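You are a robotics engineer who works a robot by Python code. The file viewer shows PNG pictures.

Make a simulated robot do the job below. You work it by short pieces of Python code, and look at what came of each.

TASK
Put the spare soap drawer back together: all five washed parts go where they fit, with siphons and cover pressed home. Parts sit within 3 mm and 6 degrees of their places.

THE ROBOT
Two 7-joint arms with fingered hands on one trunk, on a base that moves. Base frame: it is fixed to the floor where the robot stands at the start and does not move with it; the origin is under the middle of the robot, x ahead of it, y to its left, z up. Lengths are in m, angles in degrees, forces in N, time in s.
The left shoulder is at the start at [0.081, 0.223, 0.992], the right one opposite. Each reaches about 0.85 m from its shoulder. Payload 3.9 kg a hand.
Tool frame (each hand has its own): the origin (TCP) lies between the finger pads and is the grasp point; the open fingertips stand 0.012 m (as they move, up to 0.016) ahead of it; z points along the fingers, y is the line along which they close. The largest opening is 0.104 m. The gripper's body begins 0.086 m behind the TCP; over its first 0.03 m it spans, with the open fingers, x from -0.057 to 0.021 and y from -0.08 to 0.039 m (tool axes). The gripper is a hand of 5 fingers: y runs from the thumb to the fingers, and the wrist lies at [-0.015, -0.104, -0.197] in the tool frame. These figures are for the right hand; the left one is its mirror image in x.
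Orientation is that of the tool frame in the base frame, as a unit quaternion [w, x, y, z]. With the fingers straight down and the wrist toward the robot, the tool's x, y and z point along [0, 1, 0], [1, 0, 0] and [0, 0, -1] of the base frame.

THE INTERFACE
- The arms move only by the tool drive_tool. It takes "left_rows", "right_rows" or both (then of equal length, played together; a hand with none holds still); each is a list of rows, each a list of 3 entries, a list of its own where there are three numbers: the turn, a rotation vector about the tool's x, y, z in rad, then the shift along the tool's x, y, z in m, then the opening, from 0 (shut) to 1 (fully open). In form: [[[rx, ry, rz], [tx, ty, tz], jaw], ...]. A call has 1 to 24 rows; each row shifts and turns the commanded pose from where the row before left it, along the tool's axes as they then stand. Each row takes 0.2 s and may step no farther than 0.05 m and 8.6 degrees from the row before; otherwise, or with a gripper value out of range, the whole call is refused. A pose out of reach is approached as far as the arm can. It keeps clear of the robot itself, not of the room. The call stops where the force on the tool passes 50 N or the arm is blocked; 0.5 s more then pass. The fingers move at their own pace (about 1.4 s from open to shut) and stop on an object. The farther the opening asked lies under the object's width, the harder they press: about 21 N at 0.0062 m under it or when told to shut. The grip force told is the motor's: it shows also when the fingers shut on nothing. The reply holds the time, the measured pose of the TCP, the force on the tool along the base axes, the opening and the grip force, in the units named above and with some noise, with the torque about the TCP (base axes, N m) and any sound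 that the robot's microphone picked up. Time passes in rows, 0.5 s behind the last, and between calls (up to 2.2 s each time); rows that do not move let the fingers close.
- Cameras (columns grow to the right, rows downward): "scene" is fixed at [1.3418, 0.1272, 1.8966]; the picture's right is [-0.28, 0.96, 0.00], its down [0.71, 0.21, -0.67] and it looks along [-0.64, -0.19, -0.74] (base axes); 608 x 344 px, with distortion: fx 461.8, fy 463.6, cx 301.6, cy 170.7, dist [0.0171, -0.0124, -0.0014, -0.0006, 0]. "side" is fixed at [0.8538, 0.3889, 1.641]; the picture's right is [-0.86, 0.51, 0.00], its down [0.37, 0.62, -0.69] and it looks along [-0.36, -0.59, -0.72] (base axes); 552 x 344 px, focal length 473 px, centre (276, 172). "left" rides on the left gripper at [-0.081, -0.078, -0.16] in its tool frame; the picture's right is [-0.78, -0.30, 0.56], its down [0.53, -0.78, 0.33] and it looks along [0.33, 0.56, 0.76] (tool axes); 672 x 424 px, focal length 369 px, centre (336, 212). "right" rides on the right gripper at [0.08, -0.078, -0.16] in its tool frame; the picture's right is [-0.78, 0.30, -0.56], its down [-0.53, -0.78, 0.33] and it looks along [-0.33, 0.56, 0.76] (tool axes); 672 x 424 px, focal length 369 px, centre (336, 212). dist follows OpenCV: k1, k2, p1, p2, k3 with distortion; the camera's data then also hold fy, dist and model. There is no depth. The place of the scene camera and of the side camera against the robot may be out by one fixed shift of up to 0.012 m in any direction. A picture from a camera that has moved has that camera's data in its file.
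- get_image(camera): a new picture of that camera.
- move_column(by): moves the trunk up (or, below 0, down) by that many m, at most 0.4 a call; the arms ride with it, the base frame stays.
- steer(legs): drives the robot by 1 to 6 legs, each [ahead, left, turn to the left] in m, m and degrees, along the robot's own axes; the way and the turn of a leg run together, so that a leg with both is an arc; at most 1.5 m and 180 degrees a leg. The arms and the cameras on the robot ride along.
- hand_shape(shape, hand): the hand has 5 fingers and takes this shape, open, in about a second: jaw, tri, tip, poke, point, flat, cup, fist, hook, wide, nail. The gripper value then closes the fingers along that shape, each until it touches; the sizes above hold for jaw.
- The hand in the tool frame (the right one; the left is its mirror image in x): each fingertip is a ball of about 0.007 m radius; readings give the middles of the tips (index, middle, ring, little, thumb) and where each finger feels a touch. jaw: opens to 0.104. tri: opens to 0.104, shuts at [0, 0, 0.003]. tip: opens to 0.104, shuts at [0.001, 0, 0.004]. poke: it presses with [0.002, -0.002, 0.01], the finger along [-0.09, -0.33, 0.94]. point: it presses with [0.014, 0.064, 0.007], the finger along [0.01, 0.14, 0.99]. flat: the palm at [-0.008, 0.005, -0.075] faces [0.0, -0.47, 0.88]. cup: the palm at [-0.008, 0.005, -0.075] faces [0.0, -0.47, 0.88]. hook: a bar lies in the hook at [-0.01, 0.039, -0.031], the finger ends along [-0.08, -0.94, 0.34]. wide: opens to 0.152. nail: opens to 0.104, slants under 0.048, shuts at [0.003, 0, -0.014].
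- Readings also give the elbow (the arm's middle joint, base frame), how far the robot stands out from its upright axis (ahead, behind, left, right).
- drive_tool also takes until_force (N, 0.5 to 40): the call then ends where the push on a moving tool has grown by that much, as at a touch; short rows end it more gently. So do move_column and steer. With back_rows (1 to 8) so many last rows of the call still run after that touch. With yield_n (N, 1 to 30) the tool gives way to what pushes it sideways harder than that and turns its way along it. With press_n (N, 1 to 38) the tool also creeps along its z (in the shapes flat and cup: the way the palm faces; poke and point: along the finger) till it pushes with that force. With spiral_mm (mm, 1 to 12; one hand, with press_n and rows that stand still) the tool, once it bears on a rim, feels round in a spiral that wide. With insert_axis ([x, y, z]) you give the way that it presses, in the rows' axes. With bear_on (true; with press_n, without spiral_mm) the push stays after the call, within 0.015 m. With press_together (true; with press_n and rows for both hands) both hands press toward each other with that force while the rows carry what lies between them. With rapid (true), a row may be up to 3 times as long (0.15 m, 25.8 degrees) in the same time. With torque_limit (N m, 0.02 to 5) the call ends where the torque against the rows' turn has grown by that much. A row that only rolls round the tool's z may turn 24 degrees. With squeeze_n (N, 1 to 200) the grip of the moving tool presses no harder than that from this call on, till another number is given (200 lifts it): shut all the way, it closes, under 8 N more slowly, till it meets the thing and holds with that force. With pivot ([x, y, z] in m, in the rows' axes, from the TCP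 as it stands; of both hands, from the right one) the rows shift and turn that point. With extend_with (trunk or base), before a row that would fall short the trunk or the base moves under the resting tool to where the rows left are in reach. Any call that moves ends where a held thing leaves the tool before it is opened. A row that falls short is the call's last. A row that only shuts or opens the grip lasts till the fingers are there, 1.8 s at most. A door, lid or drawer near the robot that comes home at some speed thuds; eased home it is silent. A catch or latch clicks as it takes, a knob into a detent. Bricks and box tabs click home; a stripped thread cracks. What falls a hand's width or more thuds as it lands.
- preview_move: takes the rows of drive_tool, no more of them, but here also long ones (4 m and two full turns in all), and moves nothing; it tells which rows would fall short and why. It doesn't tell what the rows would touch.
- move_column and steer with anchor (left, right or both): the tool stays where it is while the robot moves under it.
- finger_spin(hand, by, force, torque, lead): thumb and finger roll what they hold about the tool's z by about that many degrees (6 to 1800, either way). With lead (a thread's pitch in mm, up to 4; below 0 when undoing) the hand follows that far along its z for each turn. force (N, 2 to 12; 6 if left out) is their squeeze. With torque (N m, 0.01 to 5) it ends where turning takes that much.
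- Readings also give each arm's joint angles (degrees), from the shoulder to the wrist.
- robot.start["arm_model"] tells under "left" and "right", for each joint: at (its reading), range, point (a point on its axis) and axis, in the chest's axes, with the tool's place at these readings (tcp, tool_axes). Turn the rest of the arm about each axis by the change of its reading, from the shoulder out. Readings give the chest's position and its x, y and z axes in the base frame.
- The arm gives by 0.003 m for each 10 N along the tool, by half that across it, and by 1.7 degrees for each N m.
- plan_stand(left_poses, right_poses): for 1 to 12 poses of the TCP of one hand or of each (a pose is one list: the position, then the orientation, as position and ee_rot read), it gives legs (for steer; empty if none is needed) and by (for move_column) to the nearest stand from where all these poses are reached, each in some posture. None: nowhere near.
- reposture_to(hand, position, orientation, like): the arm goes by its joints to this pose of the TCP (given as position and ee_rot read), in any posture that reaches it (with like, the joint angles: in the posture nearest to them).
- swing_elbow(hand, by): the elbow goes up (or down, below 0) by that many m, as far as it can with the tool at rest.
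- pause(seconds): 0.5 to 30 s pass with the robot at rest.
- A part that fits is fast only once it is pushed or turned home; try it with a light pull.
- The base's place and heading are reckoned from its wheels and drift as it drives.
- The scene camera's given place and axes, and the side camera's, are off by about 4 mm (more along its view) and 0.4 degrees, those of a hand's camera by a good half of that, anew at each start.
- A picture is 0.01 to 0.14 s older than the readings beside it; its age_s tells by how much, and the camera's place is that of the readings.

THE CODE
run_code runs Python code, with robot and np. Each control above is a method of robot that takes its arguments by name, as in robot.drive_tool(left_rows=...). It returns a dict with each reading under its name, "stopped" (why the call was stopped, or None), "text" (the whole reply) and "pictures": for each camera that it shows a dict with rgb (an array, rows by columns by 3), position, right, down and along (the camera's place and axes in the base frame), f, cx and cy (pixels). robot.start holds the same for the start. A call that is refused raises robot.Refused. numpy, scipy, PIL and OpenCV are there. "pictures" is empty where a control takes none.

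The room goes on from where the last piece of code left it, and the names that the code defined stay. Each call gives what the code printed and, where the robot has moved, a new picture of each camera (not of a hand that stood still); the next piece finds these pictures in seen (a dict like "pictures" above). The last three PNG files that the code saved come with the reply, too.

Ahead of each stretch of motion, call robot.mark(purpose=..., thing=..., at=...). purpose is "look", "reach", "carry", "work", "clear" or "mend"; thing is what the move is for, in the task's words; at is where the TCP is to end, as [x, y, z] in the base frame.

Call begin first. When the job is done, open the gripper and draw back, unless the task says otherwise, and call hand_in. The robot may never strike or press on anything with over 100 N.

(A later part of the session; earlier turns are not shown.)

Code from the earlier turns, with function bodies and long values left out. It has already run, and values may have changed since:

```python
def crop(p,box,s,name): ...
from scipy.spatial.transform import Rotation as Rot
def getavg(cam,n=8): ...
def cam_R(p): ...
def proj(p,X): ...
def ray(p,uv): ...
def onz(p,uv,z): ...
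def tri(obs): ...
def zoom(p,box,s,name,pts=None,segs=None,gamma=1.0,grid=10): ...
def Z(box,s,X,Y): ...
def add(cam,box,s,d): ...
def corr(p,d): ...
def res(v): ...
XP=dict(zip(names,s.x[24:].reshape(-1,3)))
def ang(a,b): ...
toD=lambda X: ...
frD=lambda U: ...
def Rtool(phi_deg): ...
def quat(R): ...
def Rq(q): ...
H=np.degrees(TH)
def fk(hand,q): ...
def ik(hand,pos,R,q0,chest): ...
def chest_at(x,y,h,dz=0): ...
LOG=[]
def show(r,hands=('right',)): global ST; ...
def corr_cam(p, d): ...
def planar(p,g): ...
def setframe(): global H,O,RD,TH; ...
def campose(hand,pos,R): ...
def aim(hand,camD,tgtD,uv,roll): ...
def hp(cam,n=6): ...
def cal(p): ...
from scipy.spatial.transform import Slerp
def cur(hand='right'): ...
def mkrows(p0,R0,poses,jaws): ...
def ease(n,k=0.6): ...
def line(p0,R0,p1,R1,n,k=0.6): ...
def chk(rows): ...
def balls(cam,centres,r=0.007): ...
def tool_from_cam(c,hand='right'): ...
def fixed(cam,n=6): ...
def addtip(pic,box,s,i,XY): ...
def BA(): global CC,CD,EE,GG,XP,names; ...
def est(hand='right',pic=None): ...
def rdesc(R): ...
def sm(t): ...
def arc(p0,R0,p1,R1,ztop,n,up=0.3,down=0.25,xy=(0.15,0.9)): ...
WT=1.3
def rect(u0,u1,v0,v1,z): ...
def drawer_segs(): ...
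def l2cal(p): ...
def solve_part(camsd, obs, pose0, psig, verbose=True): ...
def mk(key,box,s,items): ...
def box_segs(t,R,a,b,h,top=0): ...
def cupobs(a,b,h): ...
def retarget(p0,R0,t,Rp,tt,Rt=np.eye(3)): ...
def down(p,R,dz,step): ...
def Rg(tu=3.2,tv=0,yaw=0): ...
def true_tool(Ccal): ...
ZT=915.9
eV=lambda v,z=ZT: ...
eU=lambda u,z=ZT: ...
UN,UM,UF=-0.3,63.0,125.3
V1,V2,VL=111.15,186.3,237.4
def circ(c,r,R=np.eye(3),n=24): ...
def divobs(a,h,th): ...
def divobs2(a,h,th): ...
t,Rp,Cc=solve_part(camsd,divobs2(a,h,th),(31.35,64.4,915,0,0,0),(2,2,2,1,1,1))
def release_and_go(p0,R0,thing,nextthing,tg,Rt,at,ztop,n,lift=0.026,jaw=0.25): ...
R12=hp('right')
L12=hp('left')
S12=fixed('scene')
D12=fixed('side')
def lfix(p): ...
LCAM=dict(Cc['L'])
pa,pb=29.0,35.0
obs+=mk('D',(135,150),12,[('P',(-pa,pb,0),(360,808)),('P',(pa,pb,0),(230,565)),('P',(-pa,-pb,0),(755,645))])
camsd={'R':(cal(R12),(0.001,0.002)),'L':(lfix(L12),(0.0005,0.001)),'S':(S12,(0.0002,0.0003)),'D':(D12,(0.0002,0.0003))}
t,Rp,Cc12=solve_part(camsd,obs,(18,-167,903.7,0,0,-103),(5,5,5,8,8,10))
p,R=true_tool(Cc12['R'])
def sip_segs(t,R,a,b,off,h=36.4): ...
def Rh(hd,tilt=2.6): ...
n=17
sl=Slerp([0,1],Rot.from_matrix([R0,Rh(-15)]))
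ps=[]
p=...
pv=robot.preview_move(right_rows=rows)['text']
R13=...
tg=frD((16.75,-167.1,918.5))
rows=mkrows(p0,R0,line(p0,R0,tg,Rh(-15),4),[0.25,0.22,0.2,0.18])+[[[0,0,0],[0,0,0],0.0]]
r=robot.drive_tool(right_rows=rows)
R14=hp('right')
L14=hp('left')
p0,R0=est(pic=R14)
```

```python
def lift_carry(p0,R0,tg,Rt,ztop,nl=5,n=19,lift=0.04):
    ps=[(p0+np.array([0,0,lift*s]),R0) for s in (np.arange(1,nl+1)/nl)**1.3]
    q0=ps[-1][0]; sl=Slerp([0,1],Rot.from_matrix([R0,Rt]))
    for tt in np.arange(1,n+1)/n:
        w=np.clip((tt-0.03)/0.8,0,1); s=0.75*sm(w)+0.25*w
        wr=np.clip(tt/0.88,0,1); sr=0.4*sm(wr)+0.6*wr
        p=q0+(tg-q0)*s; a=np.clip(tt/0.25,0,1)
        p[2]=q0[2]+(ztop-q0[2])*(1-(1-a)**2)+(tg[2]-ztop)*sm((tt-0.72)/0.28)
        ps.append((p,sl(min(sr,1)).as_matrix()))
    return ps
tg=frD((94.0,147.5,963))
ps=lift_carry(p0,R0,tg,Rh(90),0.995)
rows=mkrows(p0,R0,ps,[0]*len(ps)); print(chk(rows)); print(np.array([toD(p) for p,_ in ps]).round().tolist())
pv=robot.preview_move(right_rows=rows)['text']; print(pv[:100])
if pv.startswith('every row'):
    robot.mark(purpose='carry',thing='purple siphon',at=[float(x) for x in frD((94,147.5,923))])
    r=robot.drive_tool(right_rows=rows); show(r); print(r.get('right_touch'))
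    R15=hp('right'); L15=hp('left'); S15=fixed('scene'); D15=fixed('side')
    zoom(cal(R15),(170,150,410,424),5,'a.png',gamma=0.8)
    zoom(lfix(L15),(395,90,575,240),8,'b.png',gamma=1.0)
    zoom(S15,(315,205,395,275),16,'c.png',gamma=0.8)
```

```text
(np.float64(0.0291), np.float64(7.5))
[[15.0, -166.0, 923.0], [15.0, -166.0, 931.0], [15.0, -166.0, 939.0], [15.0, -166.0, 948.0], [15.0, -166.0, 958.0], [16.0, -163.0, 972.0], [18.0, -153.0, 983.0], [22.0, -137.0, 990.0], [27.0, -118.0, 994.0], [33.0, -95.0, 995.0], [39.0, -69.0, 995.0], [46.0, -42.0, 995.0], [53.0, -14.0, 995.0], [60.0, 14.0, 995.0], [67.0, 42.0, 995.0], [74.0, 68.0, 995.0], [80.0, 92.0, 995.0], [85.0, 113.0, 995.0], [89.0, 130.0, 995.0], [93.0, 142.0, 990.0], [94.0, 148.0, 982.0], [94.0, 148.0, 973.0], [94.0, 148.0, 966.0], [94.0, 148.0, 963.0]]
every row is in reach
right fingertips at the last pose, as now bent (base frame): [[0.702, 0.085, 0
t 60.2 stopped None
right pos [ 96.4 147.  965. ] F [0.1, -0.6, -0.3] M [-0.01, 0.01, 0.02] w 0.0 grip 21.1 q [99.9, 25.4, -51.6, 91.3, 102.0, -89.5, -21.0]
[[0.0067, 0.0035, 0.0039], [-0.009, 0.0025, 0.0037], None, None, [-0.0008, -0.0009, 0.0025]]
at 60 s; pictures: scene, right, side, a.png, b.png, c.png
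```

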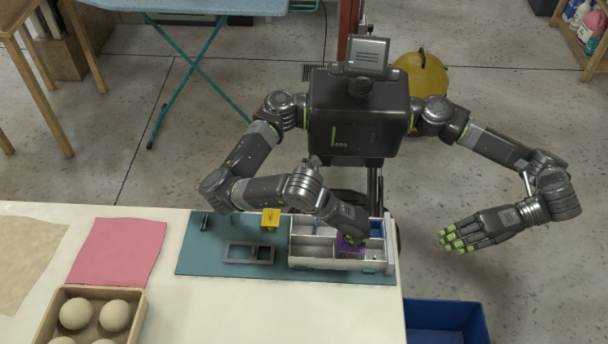

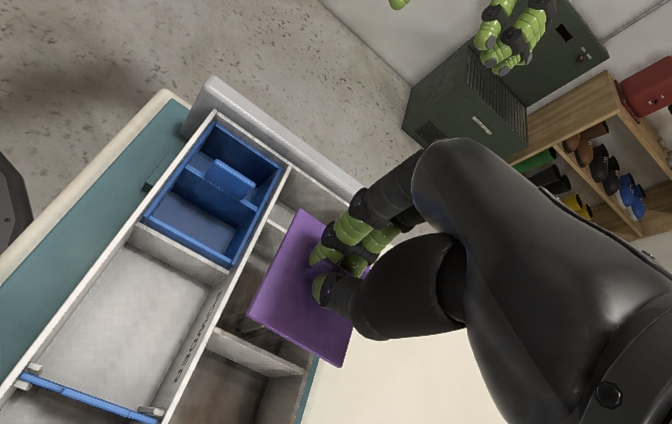

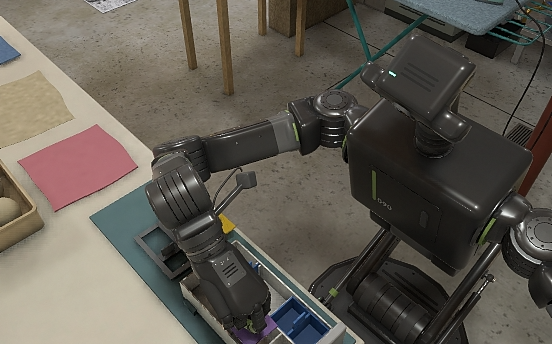

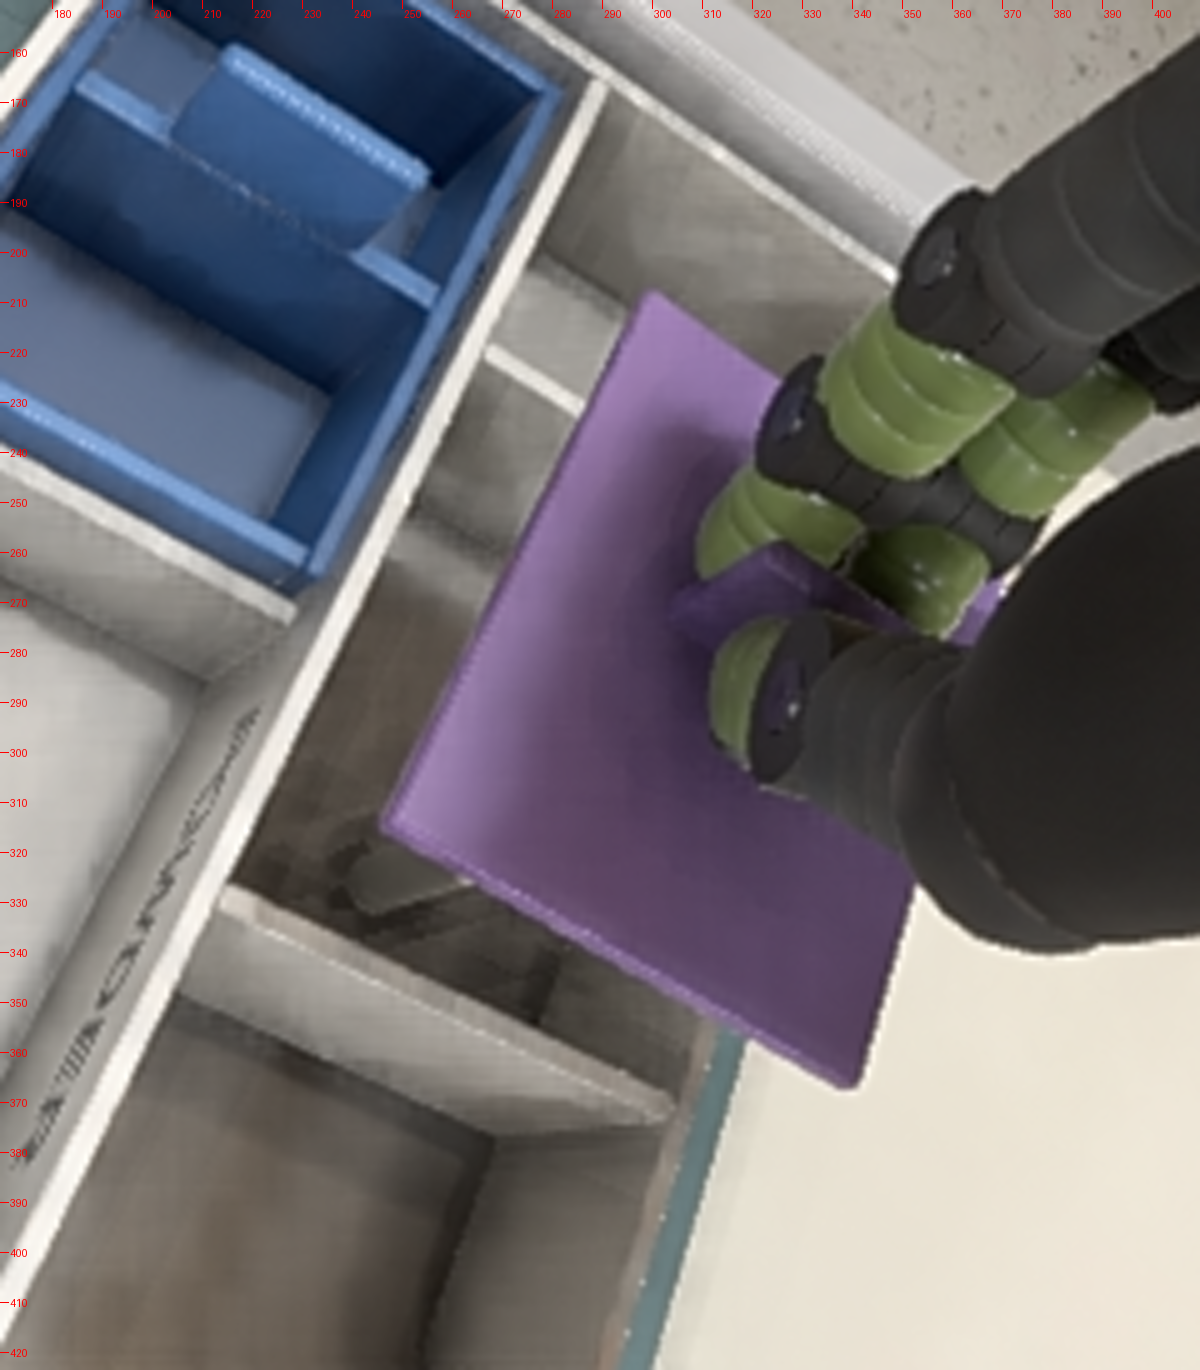

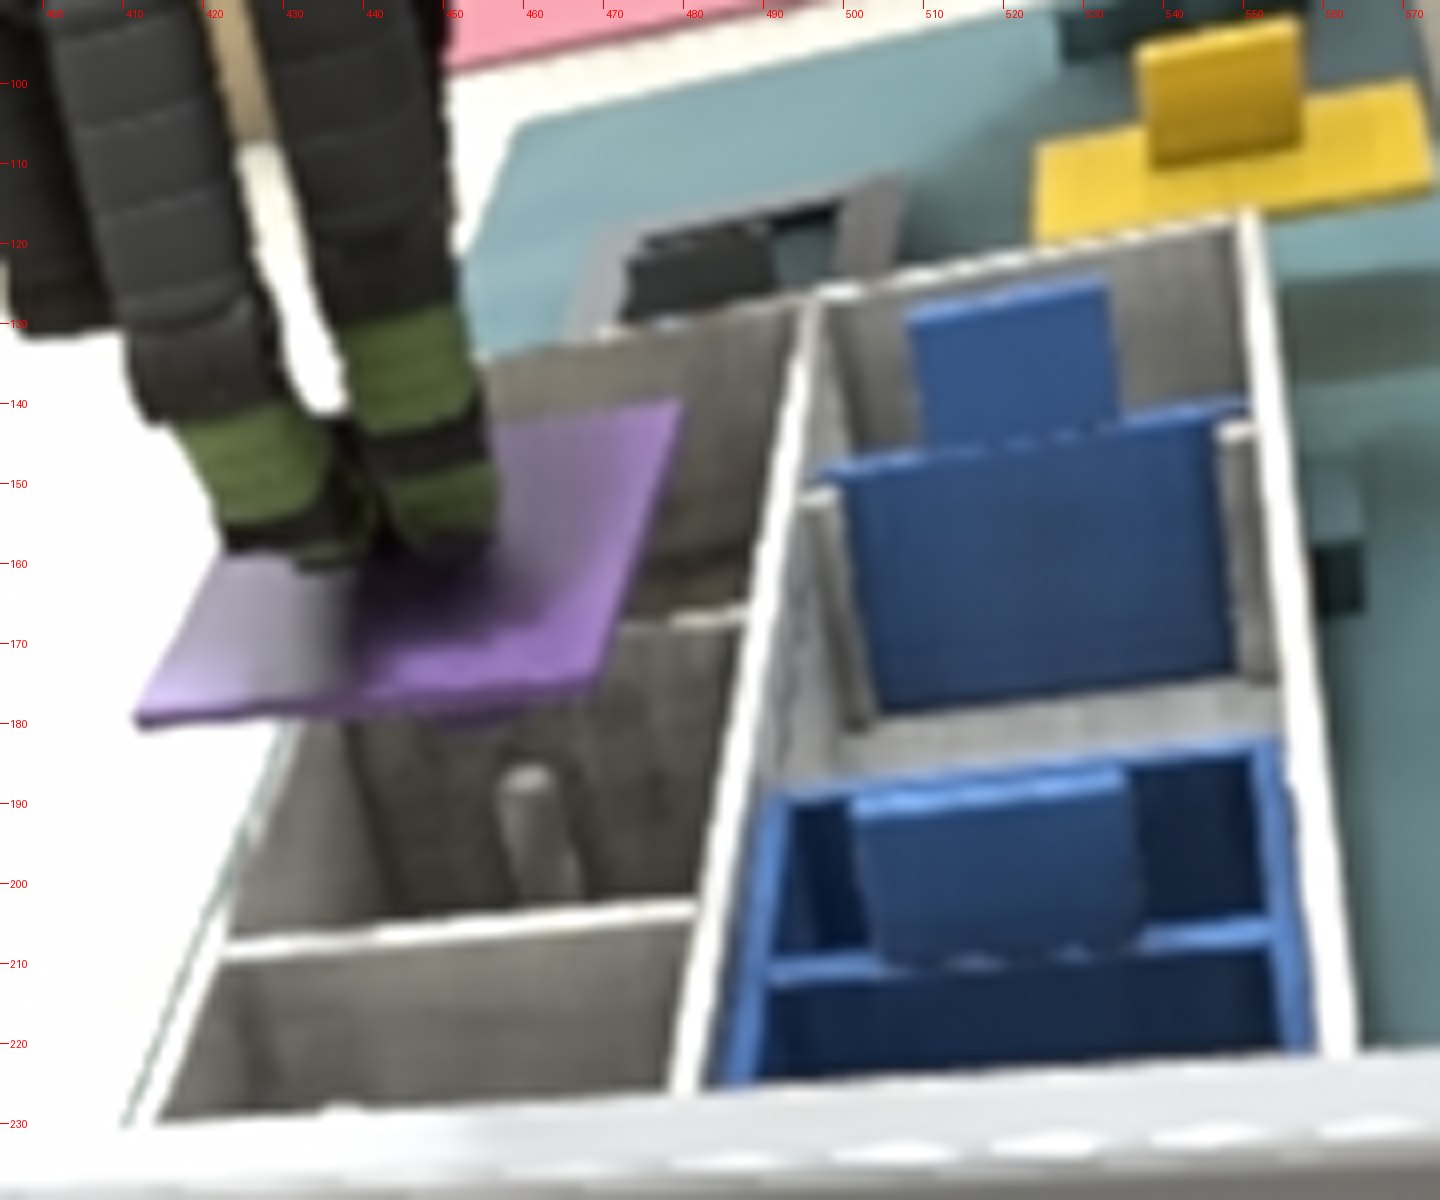

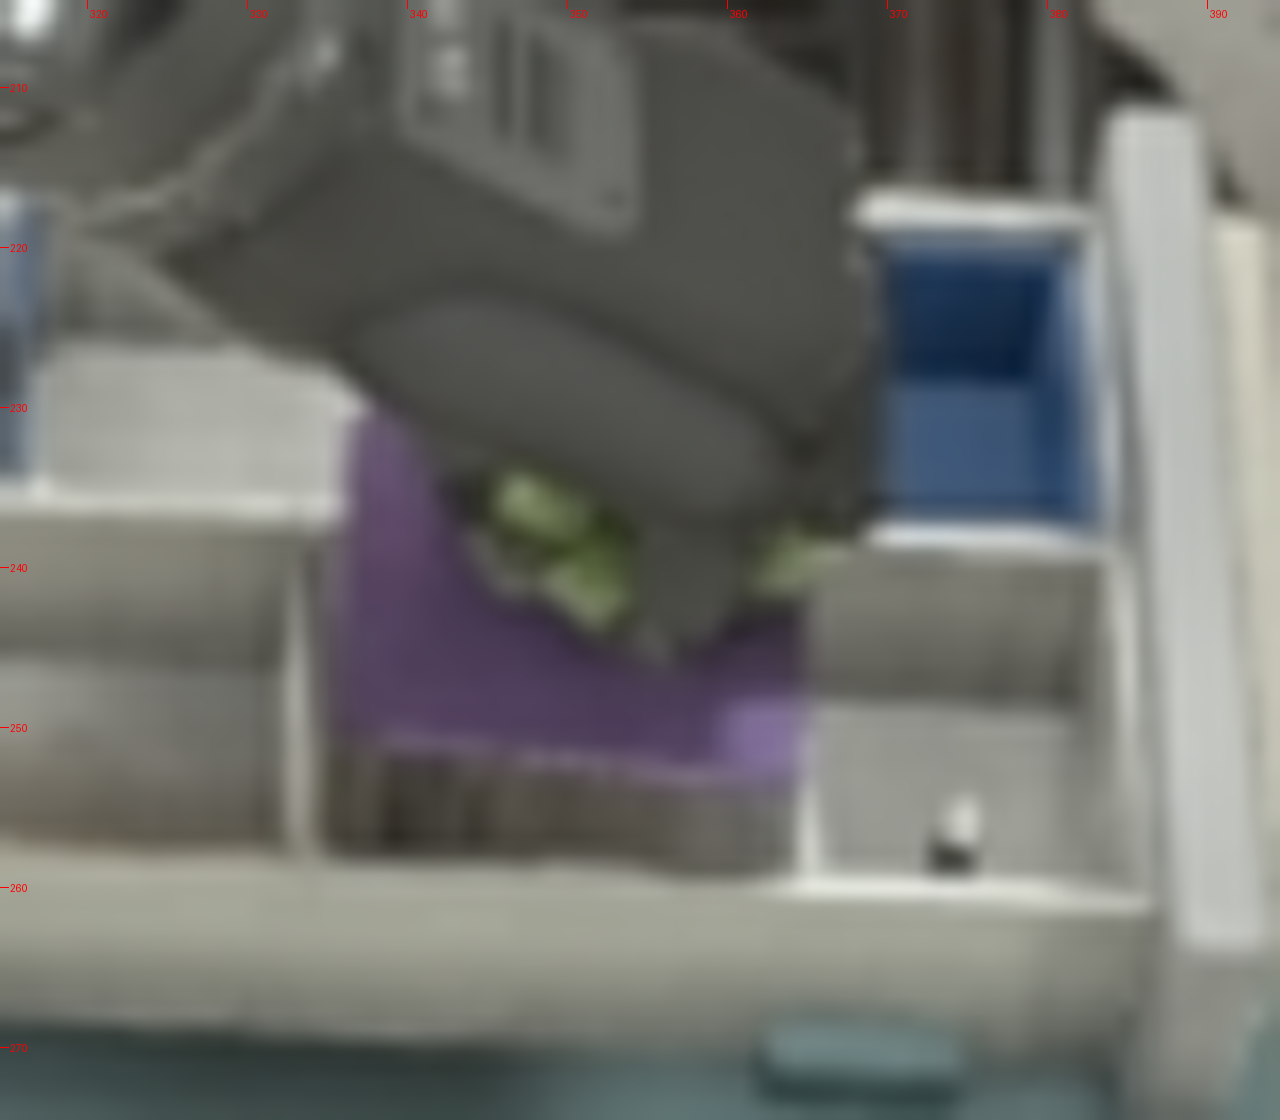

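```python
zoom(cal(R15),(195,195,365,385),7,'a.png',gamma=0.8)
zoom(cal(R15),(0,100,300,424),4,'b.png',gamma=1.2)
zoom(lfix(L15),(400,130,500,220),13,'c.png',gamma=0.7)
```

```text
at 60 s; pictures: a.png, b.png, c.png
```

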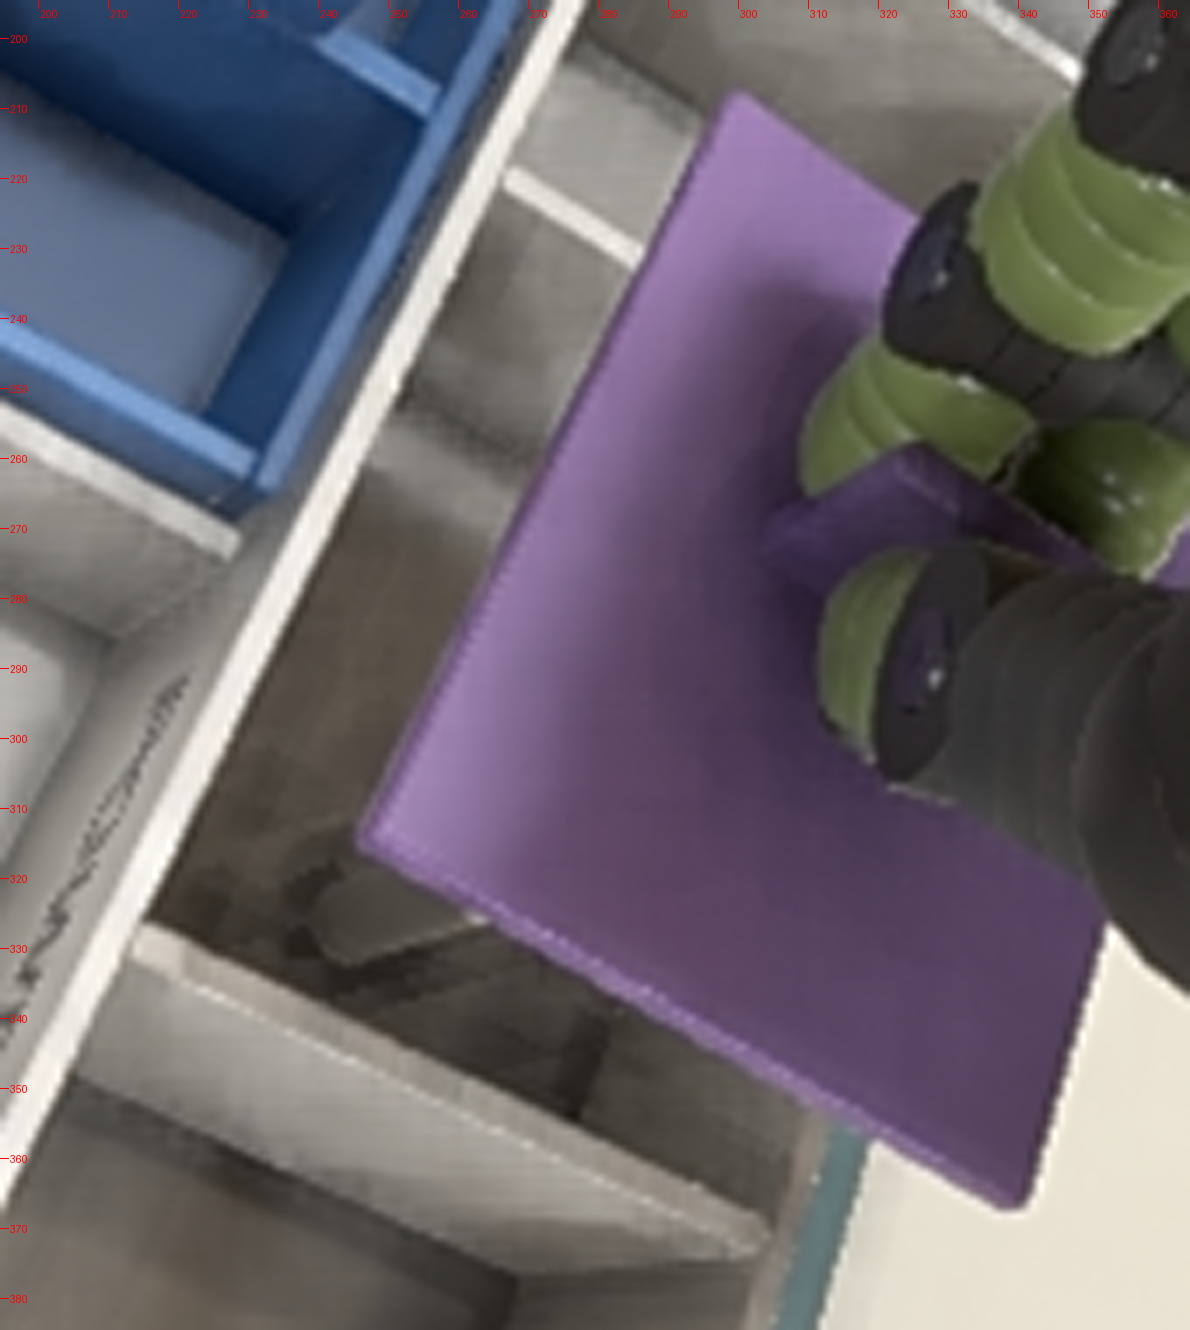

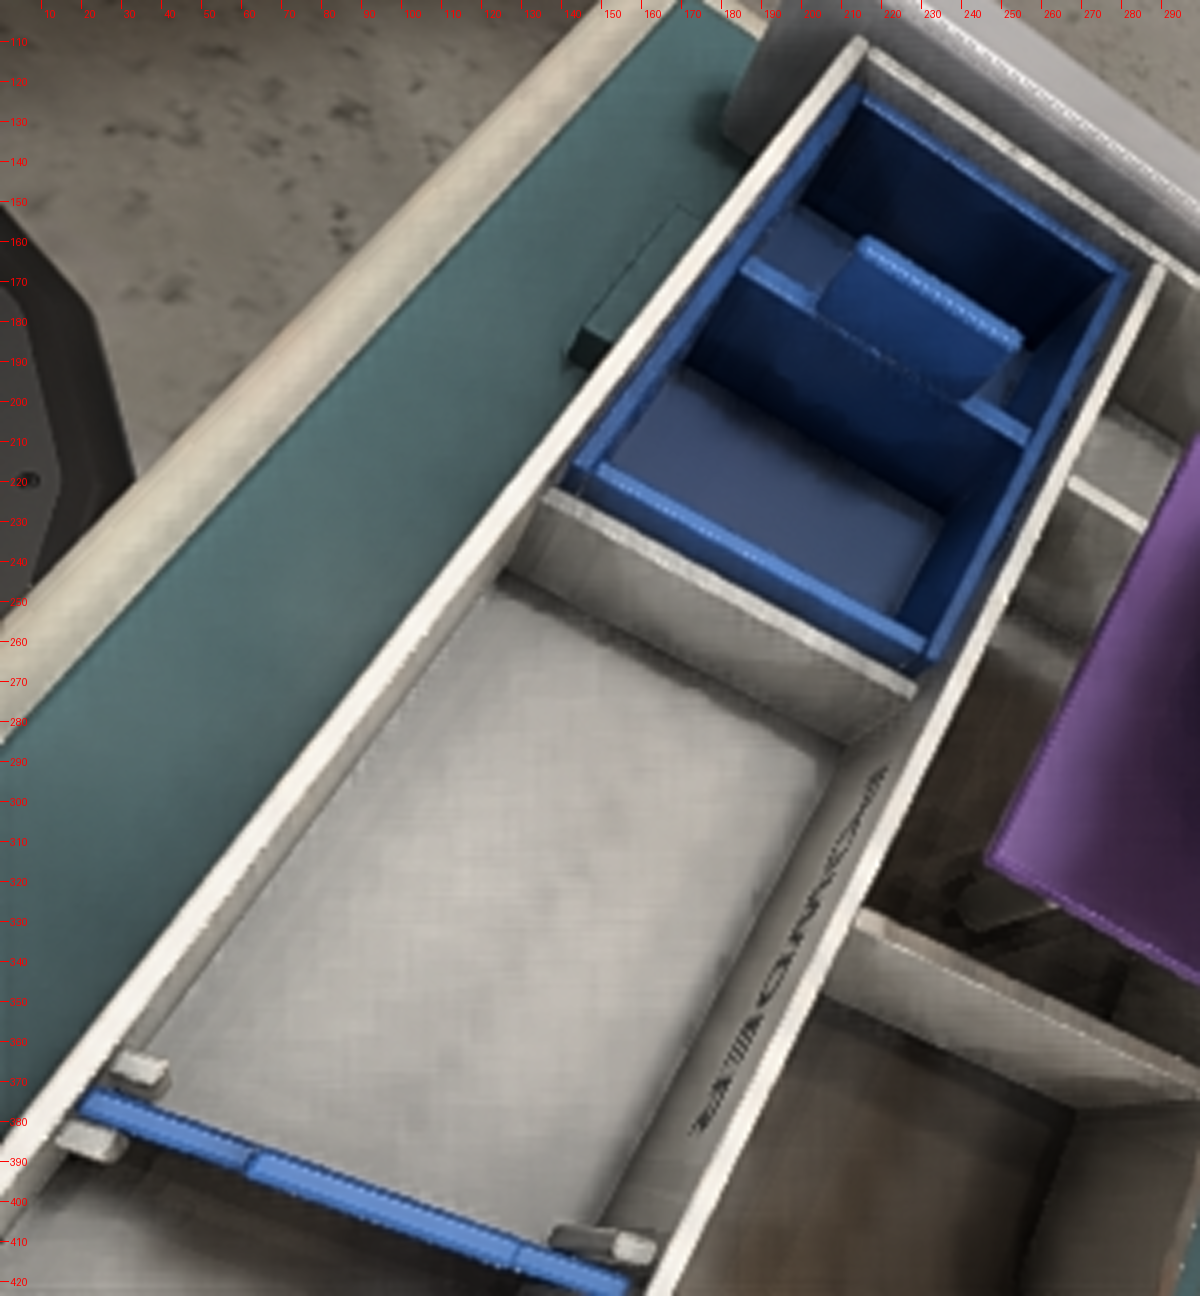

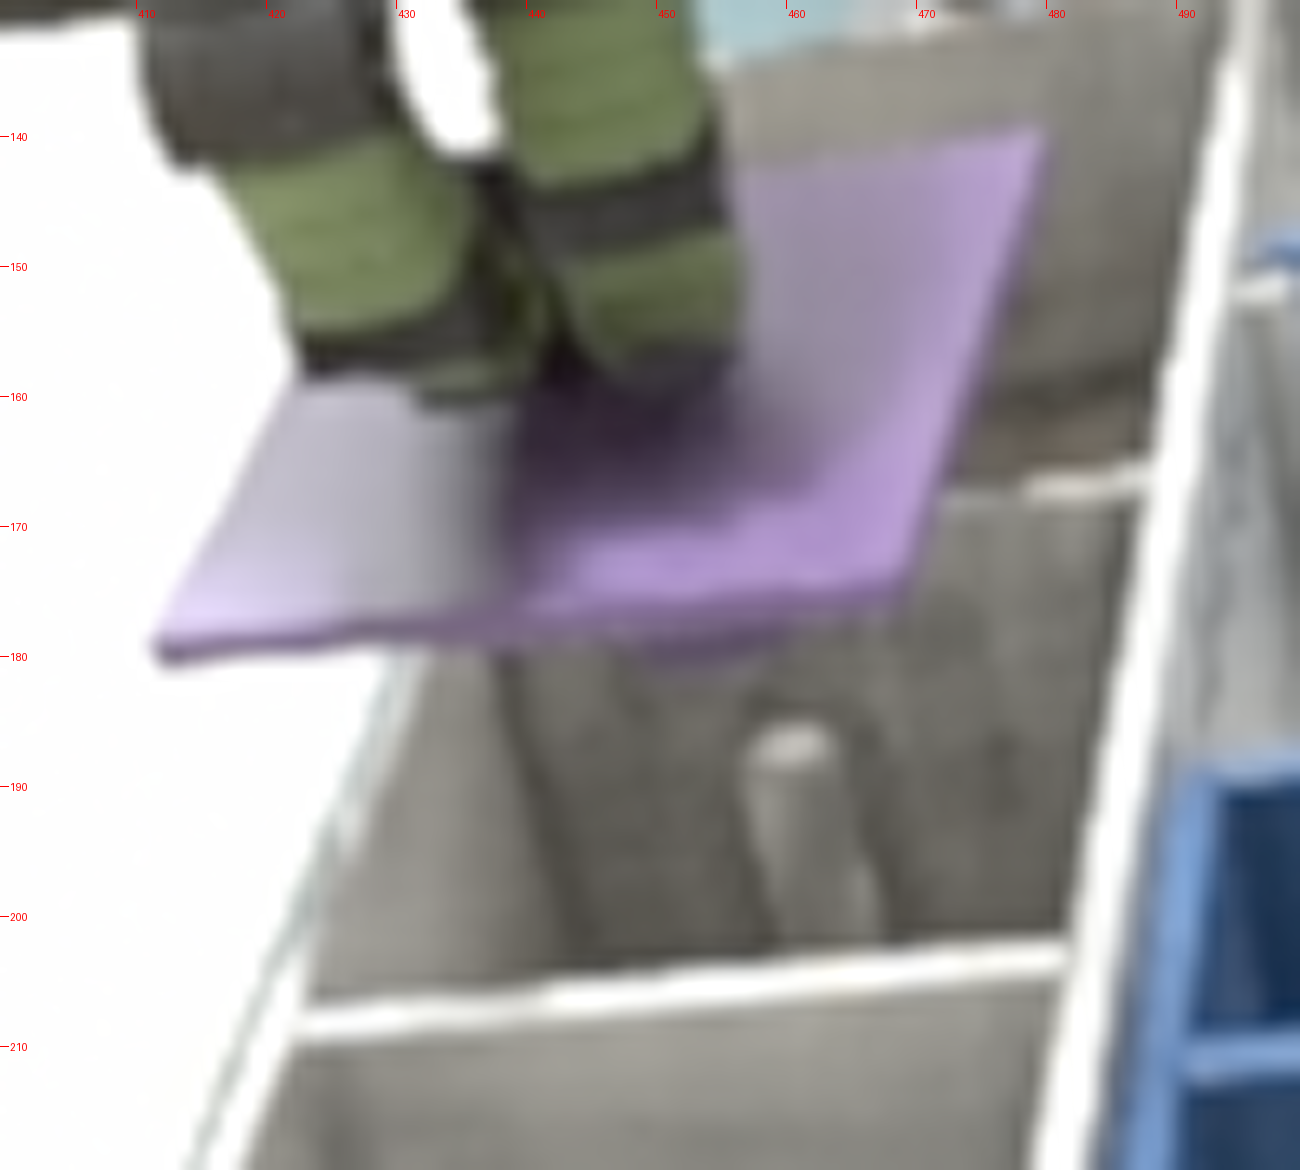

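```python
def plate_edges(a,b,th):
    return dict(Lt=((-a,b,0),(a,b,0)),Rt=((-a,-b,0),(a,-b,0)),Nt=((-a,-b,0),(-a,b,0)),Ft=((a,-b,0),(a,b,0)),
                Lb=((-a,b,-th),(a,b,-th)),Rb=((-a,-b,-th),(a,-b,-th)),Nb=((-a,-b,-th),(-a,b,-th)),Fb=((a,-b,-th),(a,b,-th)))
def purobs(a,b,th):
    E=plate_edges(a,b,th)
    o=mk('R',(195,195),7,[('P',E['Lt'],(760,103)),('P',E['Lt'],(905,208)),('P',E['Ft'],(1100,950)),('P',E['Ft'],(1040,1170)),('P',E['Rb'],(400,873)),('P',E['Rb'],(960,1188)),('P',E['Nb'],(380,790)),('P',E['Nb'],(690,165)),
        ('D',(UM+WT,V2,ZT),(503,177)),('D',(UM+WT,V1+WT,ZT),(150,920)),('D',(UF-WT,V1+WT,ZT),(775,1228)),('D',eU(UF+WT),(778,1320)),('D',eU(UM),(570,5)),('D',eV(V2),(630,255))])
    o+=mk('R',(0,100),4,[('D',(UN,VL,ZT),(862,44)),('D',(UM,VL,ZT),(1162,262)),('D',eU(UN),(20,1142)),('D',eU(UM),(660,1290)),('D',(58.6,68.05,912.2),(635,1248),0.7),('D',(3.7,68.05,912.2),(140,1067),0.7)])
    o+=mk('L',(400,130),13,[('P',E['Rt'],(760,165)),('P',E['Rt'],(1020,128)),('P',E['Ft'],(285,390),0.6),('P',E['Ft'],(170,610),0.6),('P',E['Lb'],(200,667)),('P',E['Lb'],(360,652)),('P',E['Lb'],(850,618)),('P',E['Nt'],(1030,200)),('P',E['Nt'],(915,550)),
        ('D',(94.1,133.1,905),(790,745)),('D',(UM,V2,ZT),(1092,957)),('D',(UF,V2,ZT),(277,1030)),('D',(UM,V1,ZT),(1175,473))])
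    o+=mk('S',(315,205),16,[('P',E['Rt'],(342,500),0.5),('P',E['Lt'],(805,720),0.5),('P',E['Fb'],(700,785),0.6)])
    return o
camsd={'R':(cal(R15),(0.001,0.002)),'L':(lfix(L15),(0.0005,0.001)),'S':(S15,(0.0002,0.0003))}
for a,b,th in [(29,35,2.5),(29.2,35.2,2.5),(29,35,3)]:
    t,Rp,Cc=solve_part(camsd,purobs(a,b,th),(94,148,948,0,0,0),(5,5,5,5,5,5)); print('tube bottom',t+Rp@[0,-15.7,-36.2])
p,R=true_tool(Cc['R']); print(toD(p),rdesc(R))
zoom(Cc['L'],(400,130,500,220),10,'c.png',gamma=0.7,segs=sip_segs(t,Rp,29,35,(0,-15.7),36.2)+circ((94.1,133.1,905),3.7))
zoom(Cc['R'],(195,195,365,385),6,'a.png',gamma=0.7,segs=drawer_segs()+sip_segs(t,Rp,29,35,(0,-15.7),36.2)+circ((94.1,133.1,905),3.7)+circ((94.1,133.1,870),3.7))
```

```text
part [ 97.6  148.22 950.8 ] rot(u,v,z) [-1.74 -0.49 -2.97] sd [0.23 0.24 0.32] [0.45 0.44 0.36]
  R [0.2 1.3 1.6] [-0.09 -0.02 -0.02] [[-0.4], [-0.3], [-0.1], [0.2], [1.0], [0.0], [-0.0], [0.2], [0.5, -0.3], [-0.9, 0.4], [-0.6, -0.4], [1.1], [-0.5], [0.3], [0.1, 0.0], [1.5, -0.4], [-0.7], [-0.9], [-0.5, 0.7], [-0.8, 0.0]]
  L [ 0.  -0.1  0.1] [0.01 0.   0.  ] [[0.3], [0.2], [-0.2], [-0.1], [-0.0], [-0.1], [-1.2], [-0.3], [-0.1], [0.2, 1.1], [0.2, -0.2], [0.4, -0.1], [-0.1, 0.3]]
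  S [ 0. -0.  0.] [-0. -0.  0.] [[0.2], [-0.1], [0.5]]
tube bottom [ 97.0633 131.4396 915.0945]
part [ 97.75 148.3  950.67] rot(u,v,z) [-1.57 -0.34 -2.82] sd [0.24 0.24 0.31] [0.41 0.43 0.36]
  R [0.2 1.2 1.3] [-0.07 -0.04 -0.01] [[-0.2], [-0.1], [-0.2], [0.0], [0.6], [-0.2], [0.1], [0.5], [0.4, -0.3], [-0.9, 0.3], [-0.8, -0.5], [1.3], [-0.5], [0.2], [0.0, 0.1], [1.3, -0.3], [-0.8], [-0.8], [-0.4, 0.5], [-0.5, -0.1]]
  L [ 0.  -0.   0.1] [0.02 0.   0.  ] [[0.3], [0.1], [-0.4], [-0.3], [0.1], [0.0], [-1.2], [-0.3], [-0.0], [0.2, 1.0], [0.2, -0.3], [0.4, -0.2], [-0.1, 0.2]]
  S [ 0. -0.  0.] [-0. -0.  0.] [[0.1], [0.0], [0.4]]
tube bottom [ 97.1673 131.6273 914.912 ]
part [ 97.62 148.23 950.94] rot(u,v,z) [-1.47 -0.6  -2.8 ] sd [0.24 0.23 0.31] [0.4  0.43 0.35]
  R [0.2 1.3 1.4] [-0.08 -0.04 -0.01] [[-0.3], [-0.1], [-0.2], [0.1], [0.5], [-0.1], [0.1], [0.5], [0.5, -0.3], [-0.9, 0.4], [-0.7, -0.5], [1.2], [-0.5], [0.3], [0.1, 0.1], [1.4, -0.4], [-0.8], [-0.9], [-0.4, 0.6], [-0.6, -0.1]]
  L [-0.  -0.1  0.1] [0.02 0.   0.  ] [[0.3], [0.2], [-0.3], [-0.3], [0.1], [0.0], [-1.1], [-0.4], [-0.2], [0.2, 1.0], [0.2, -0.3], [0.4, -0.1], [-0.1, 0.2]]
  S [ 0. -0.  0.] [-0. -0.  0.] [[0.2], [-0.1], [0.4]]
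tube bottom [ 97.1995 131.6184 915.1534]
[ 97.2946 146.9331 963.2049] heading-H 89.92 tilt_u 2.75 tilt_v -0.24
at 60 s; pictures: c.png, a.png
```

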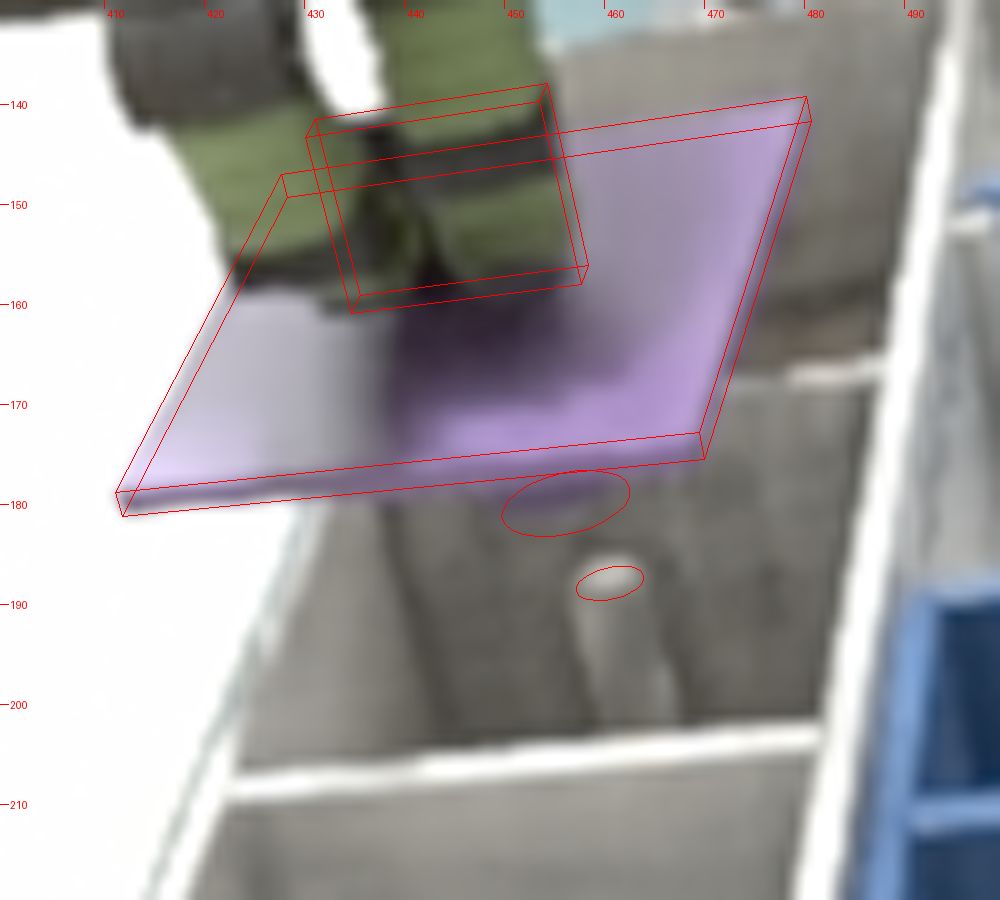

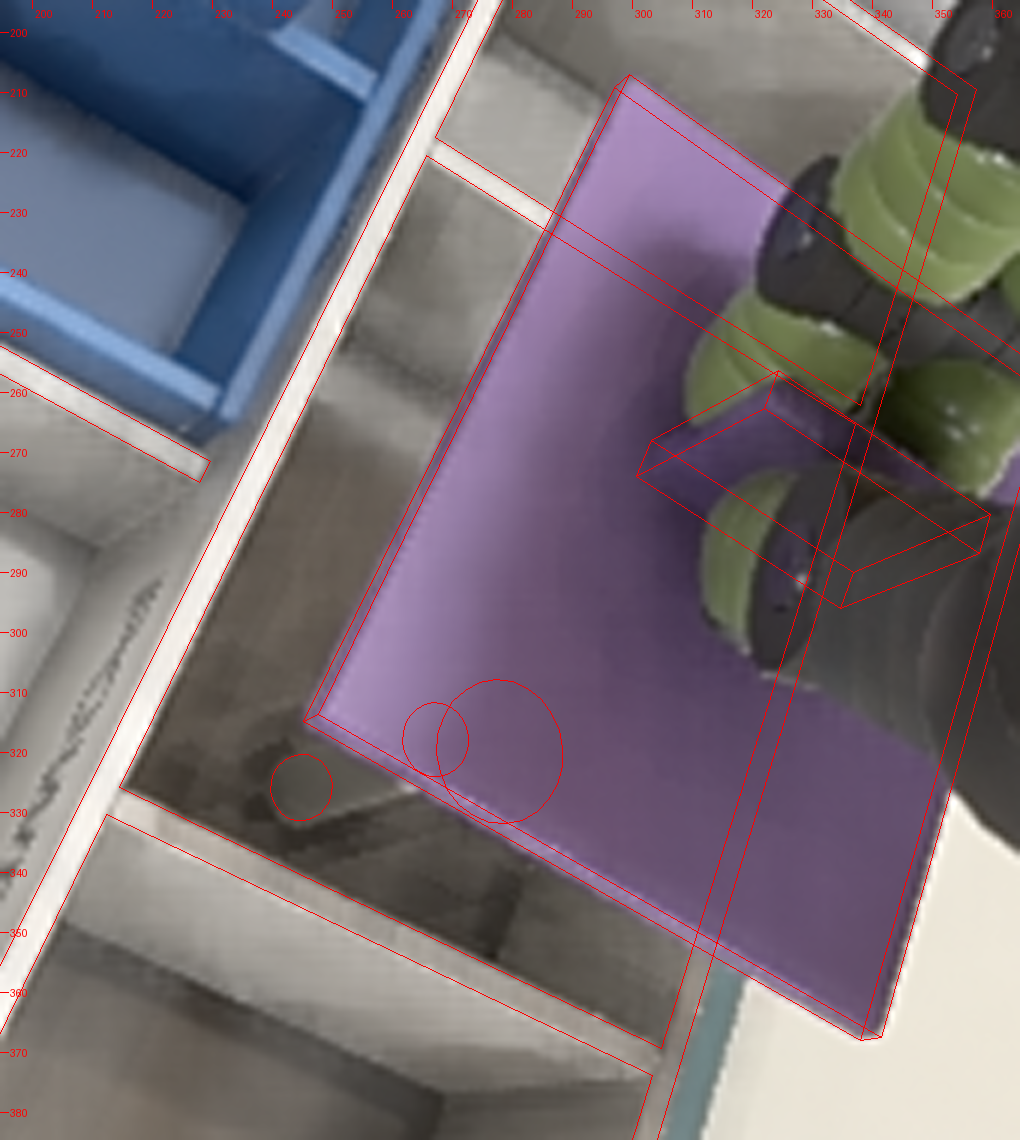

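```python
from scipy.ndimage import map_coordinates
def auto_edges(key,cam,segs,t,Rp,chan=None,rng=2.5,step=3.0,minc=6):
    # segs: list of (frame,(a,b),(s0,s1)); returns observations on edges
    img=np.asarray(cam['rgb'],float); out=[]
    for fr,g,(s0,s1) in segs:
        g=np.array(g,float); X=frD(g if fr=='D' else g@Rp.T+t)
        e=proj(cam,np.array([X[0]+(X[1]-X[0])*s0,X[0]+(X[1]-X[0])*s1])); L=np.linalg.norm(e[1]-e[0]); d=(e[1]-e[0])/L; nrm=np.array([-d[1],d[0]])
        n=max(2,int(L/step/2))
        for s in np.linspace(0,1,n):
            c=e[0]+(e[1]-e[0])*s; o=np.arange(-rng-1,rng+1.01,0.1); al=np.arange(-2,2.1,1)
            P=c+o[:,None,None]*nrm+al[None,:,None]*d
            prof=np.stack([map_coordinates(img[...,k],[P[...,1],P[...,0]],order=3,mode='nearest').mean(1) for k in range(3)],1)
            f=prof if chan is None else (prof@np.array(chan))[:,None]
            gr=np.linalg.norm(f[10:]-f[:-10],axis=1); oo=o[5:-5]; m=np.abs(oo)<=rng
            i=np.argmax(np.where(m,gr,0))
            if gr[i]<minc or abs(oo[i])>rng-0.15: continue
            w=np.clip(gr-0.6*gr[i],0,None)*(np.abs(oo-oo[i])<1.3); off=(w*oo).sum()/w.sum()
            out.append((key,fr,g,c+off*nrm,0.5))
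    return out
def chanimg(p,chan,gain=4,base=60):
    q=dict(p); f=np.asarray(p['rgb'],float)@np.array(chan); q['rgb']=np.repeat(np.clip(f*gain+base,0,255)[...,None],3,2); return q
PUR=(0.5,-1,0.5)
zoom(chanimg(Cc['L'],PUR,8,30),(400,130,500,200),13,'c.png',segs=sip_segs(t,Rp,29,35,(0,-15.7),34)[:12]+circ(t+Rp@[0,-15.7,-34],7,Rp))
zoom(Cc['L'],(435,165,480,210),26,'b.png',gamma=0.6)
E=plate_edges(29.1,35.1,2.5)
ae=auto_edges('L',Cc['L'],[('P',E['Rt'],(0.05,0.4)),('P',E['Ft'],(0.5,0.92)),('P',E['Lb'],(0.05,0.15)),('P',E['Lb'],(0.5,0.95)),('P',E['Nt'],(0.08,0.92))],t,Rp,chan=PUR,minc=3)
ae+=auto_edges('R',Cc['R'],[('P',E['Lt'],(0.06,0.28)),('P',E['Ft'],(0.05,0.35)),('P',E['Rb'],(0.05,0.95)),('P',E['Nb'],(0.05,0.95))],t,Rp,chan=PUR,minc=3)
base=[o for o in purobs(29.1,35.1,2.5) if o[1]=='D' or o[0]=='S']
t2,Rp2,Cc2=solve_part(camsd,base+ae,(94,148,948,0,0,0),(5,5,5,5,5,5)); print('tube bottom',t2+Rp2@[0,-15.7,-34])
```

```text
part [ 98.02 148.46 950.25] rot(u,v,z) [-0.94 -0.4  -2.77] sd [0.2  0.21 0.34] [0.37 0.4  0.2 ]
  R [0.2 1.  1.1] [-0.02 -0.07  0.02] [[0.4, -0.2], [-0.9, 0.3], [-0.9, -0.6], [1.4], [-0.5], [0.1], [0.0, 0.2], [1.3, -0.3], [-1.1], [-0.8], [-0.3, 0.4], [-0.2, -0.2], [-0.2], [-0.2], [-0.3], [-0.1], [-0.2], [-0.2], [-0.2], [-0.1], [-1.0], [0.1], [0.2], [-0.1], [0.2], [0.3], [0.2], [0.2], [0.2], [0.2], [0.1], [0.0], [-0.1], [-0.1], [-0.4], [-0.4], [-0.5], [0.2], [0.1], [-0.1], [0.2], [-0.1], [0.1], [0.1], [-0.1], [0.2], [0.1], [0.1], [0.2], [0.1], [0.3], [0.3], [0.1], [0.2]]
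  L [ 0.  -0.   0.3] [0.03 0.   0.01] [[0.3, 0.9], [0.3, -0.4], [0.5, -0.3], [-0.0, 0.1], [0.7], [0.5], [0.7], [0.3], [0.1], [-0.4], [-0.7], [-0.8], [-0.1], [0.2], [0.8], [-0.5], [-1.0], [-0.8], [-0.5]]
  S [ 0. -0.  0.] [-0. -0.  0.] [[0.2], [0.0], [0.3]]
tube bottom [ 97.4855 132.2112 916.5136]
at 60 s; pictures: c.png, b.png
```

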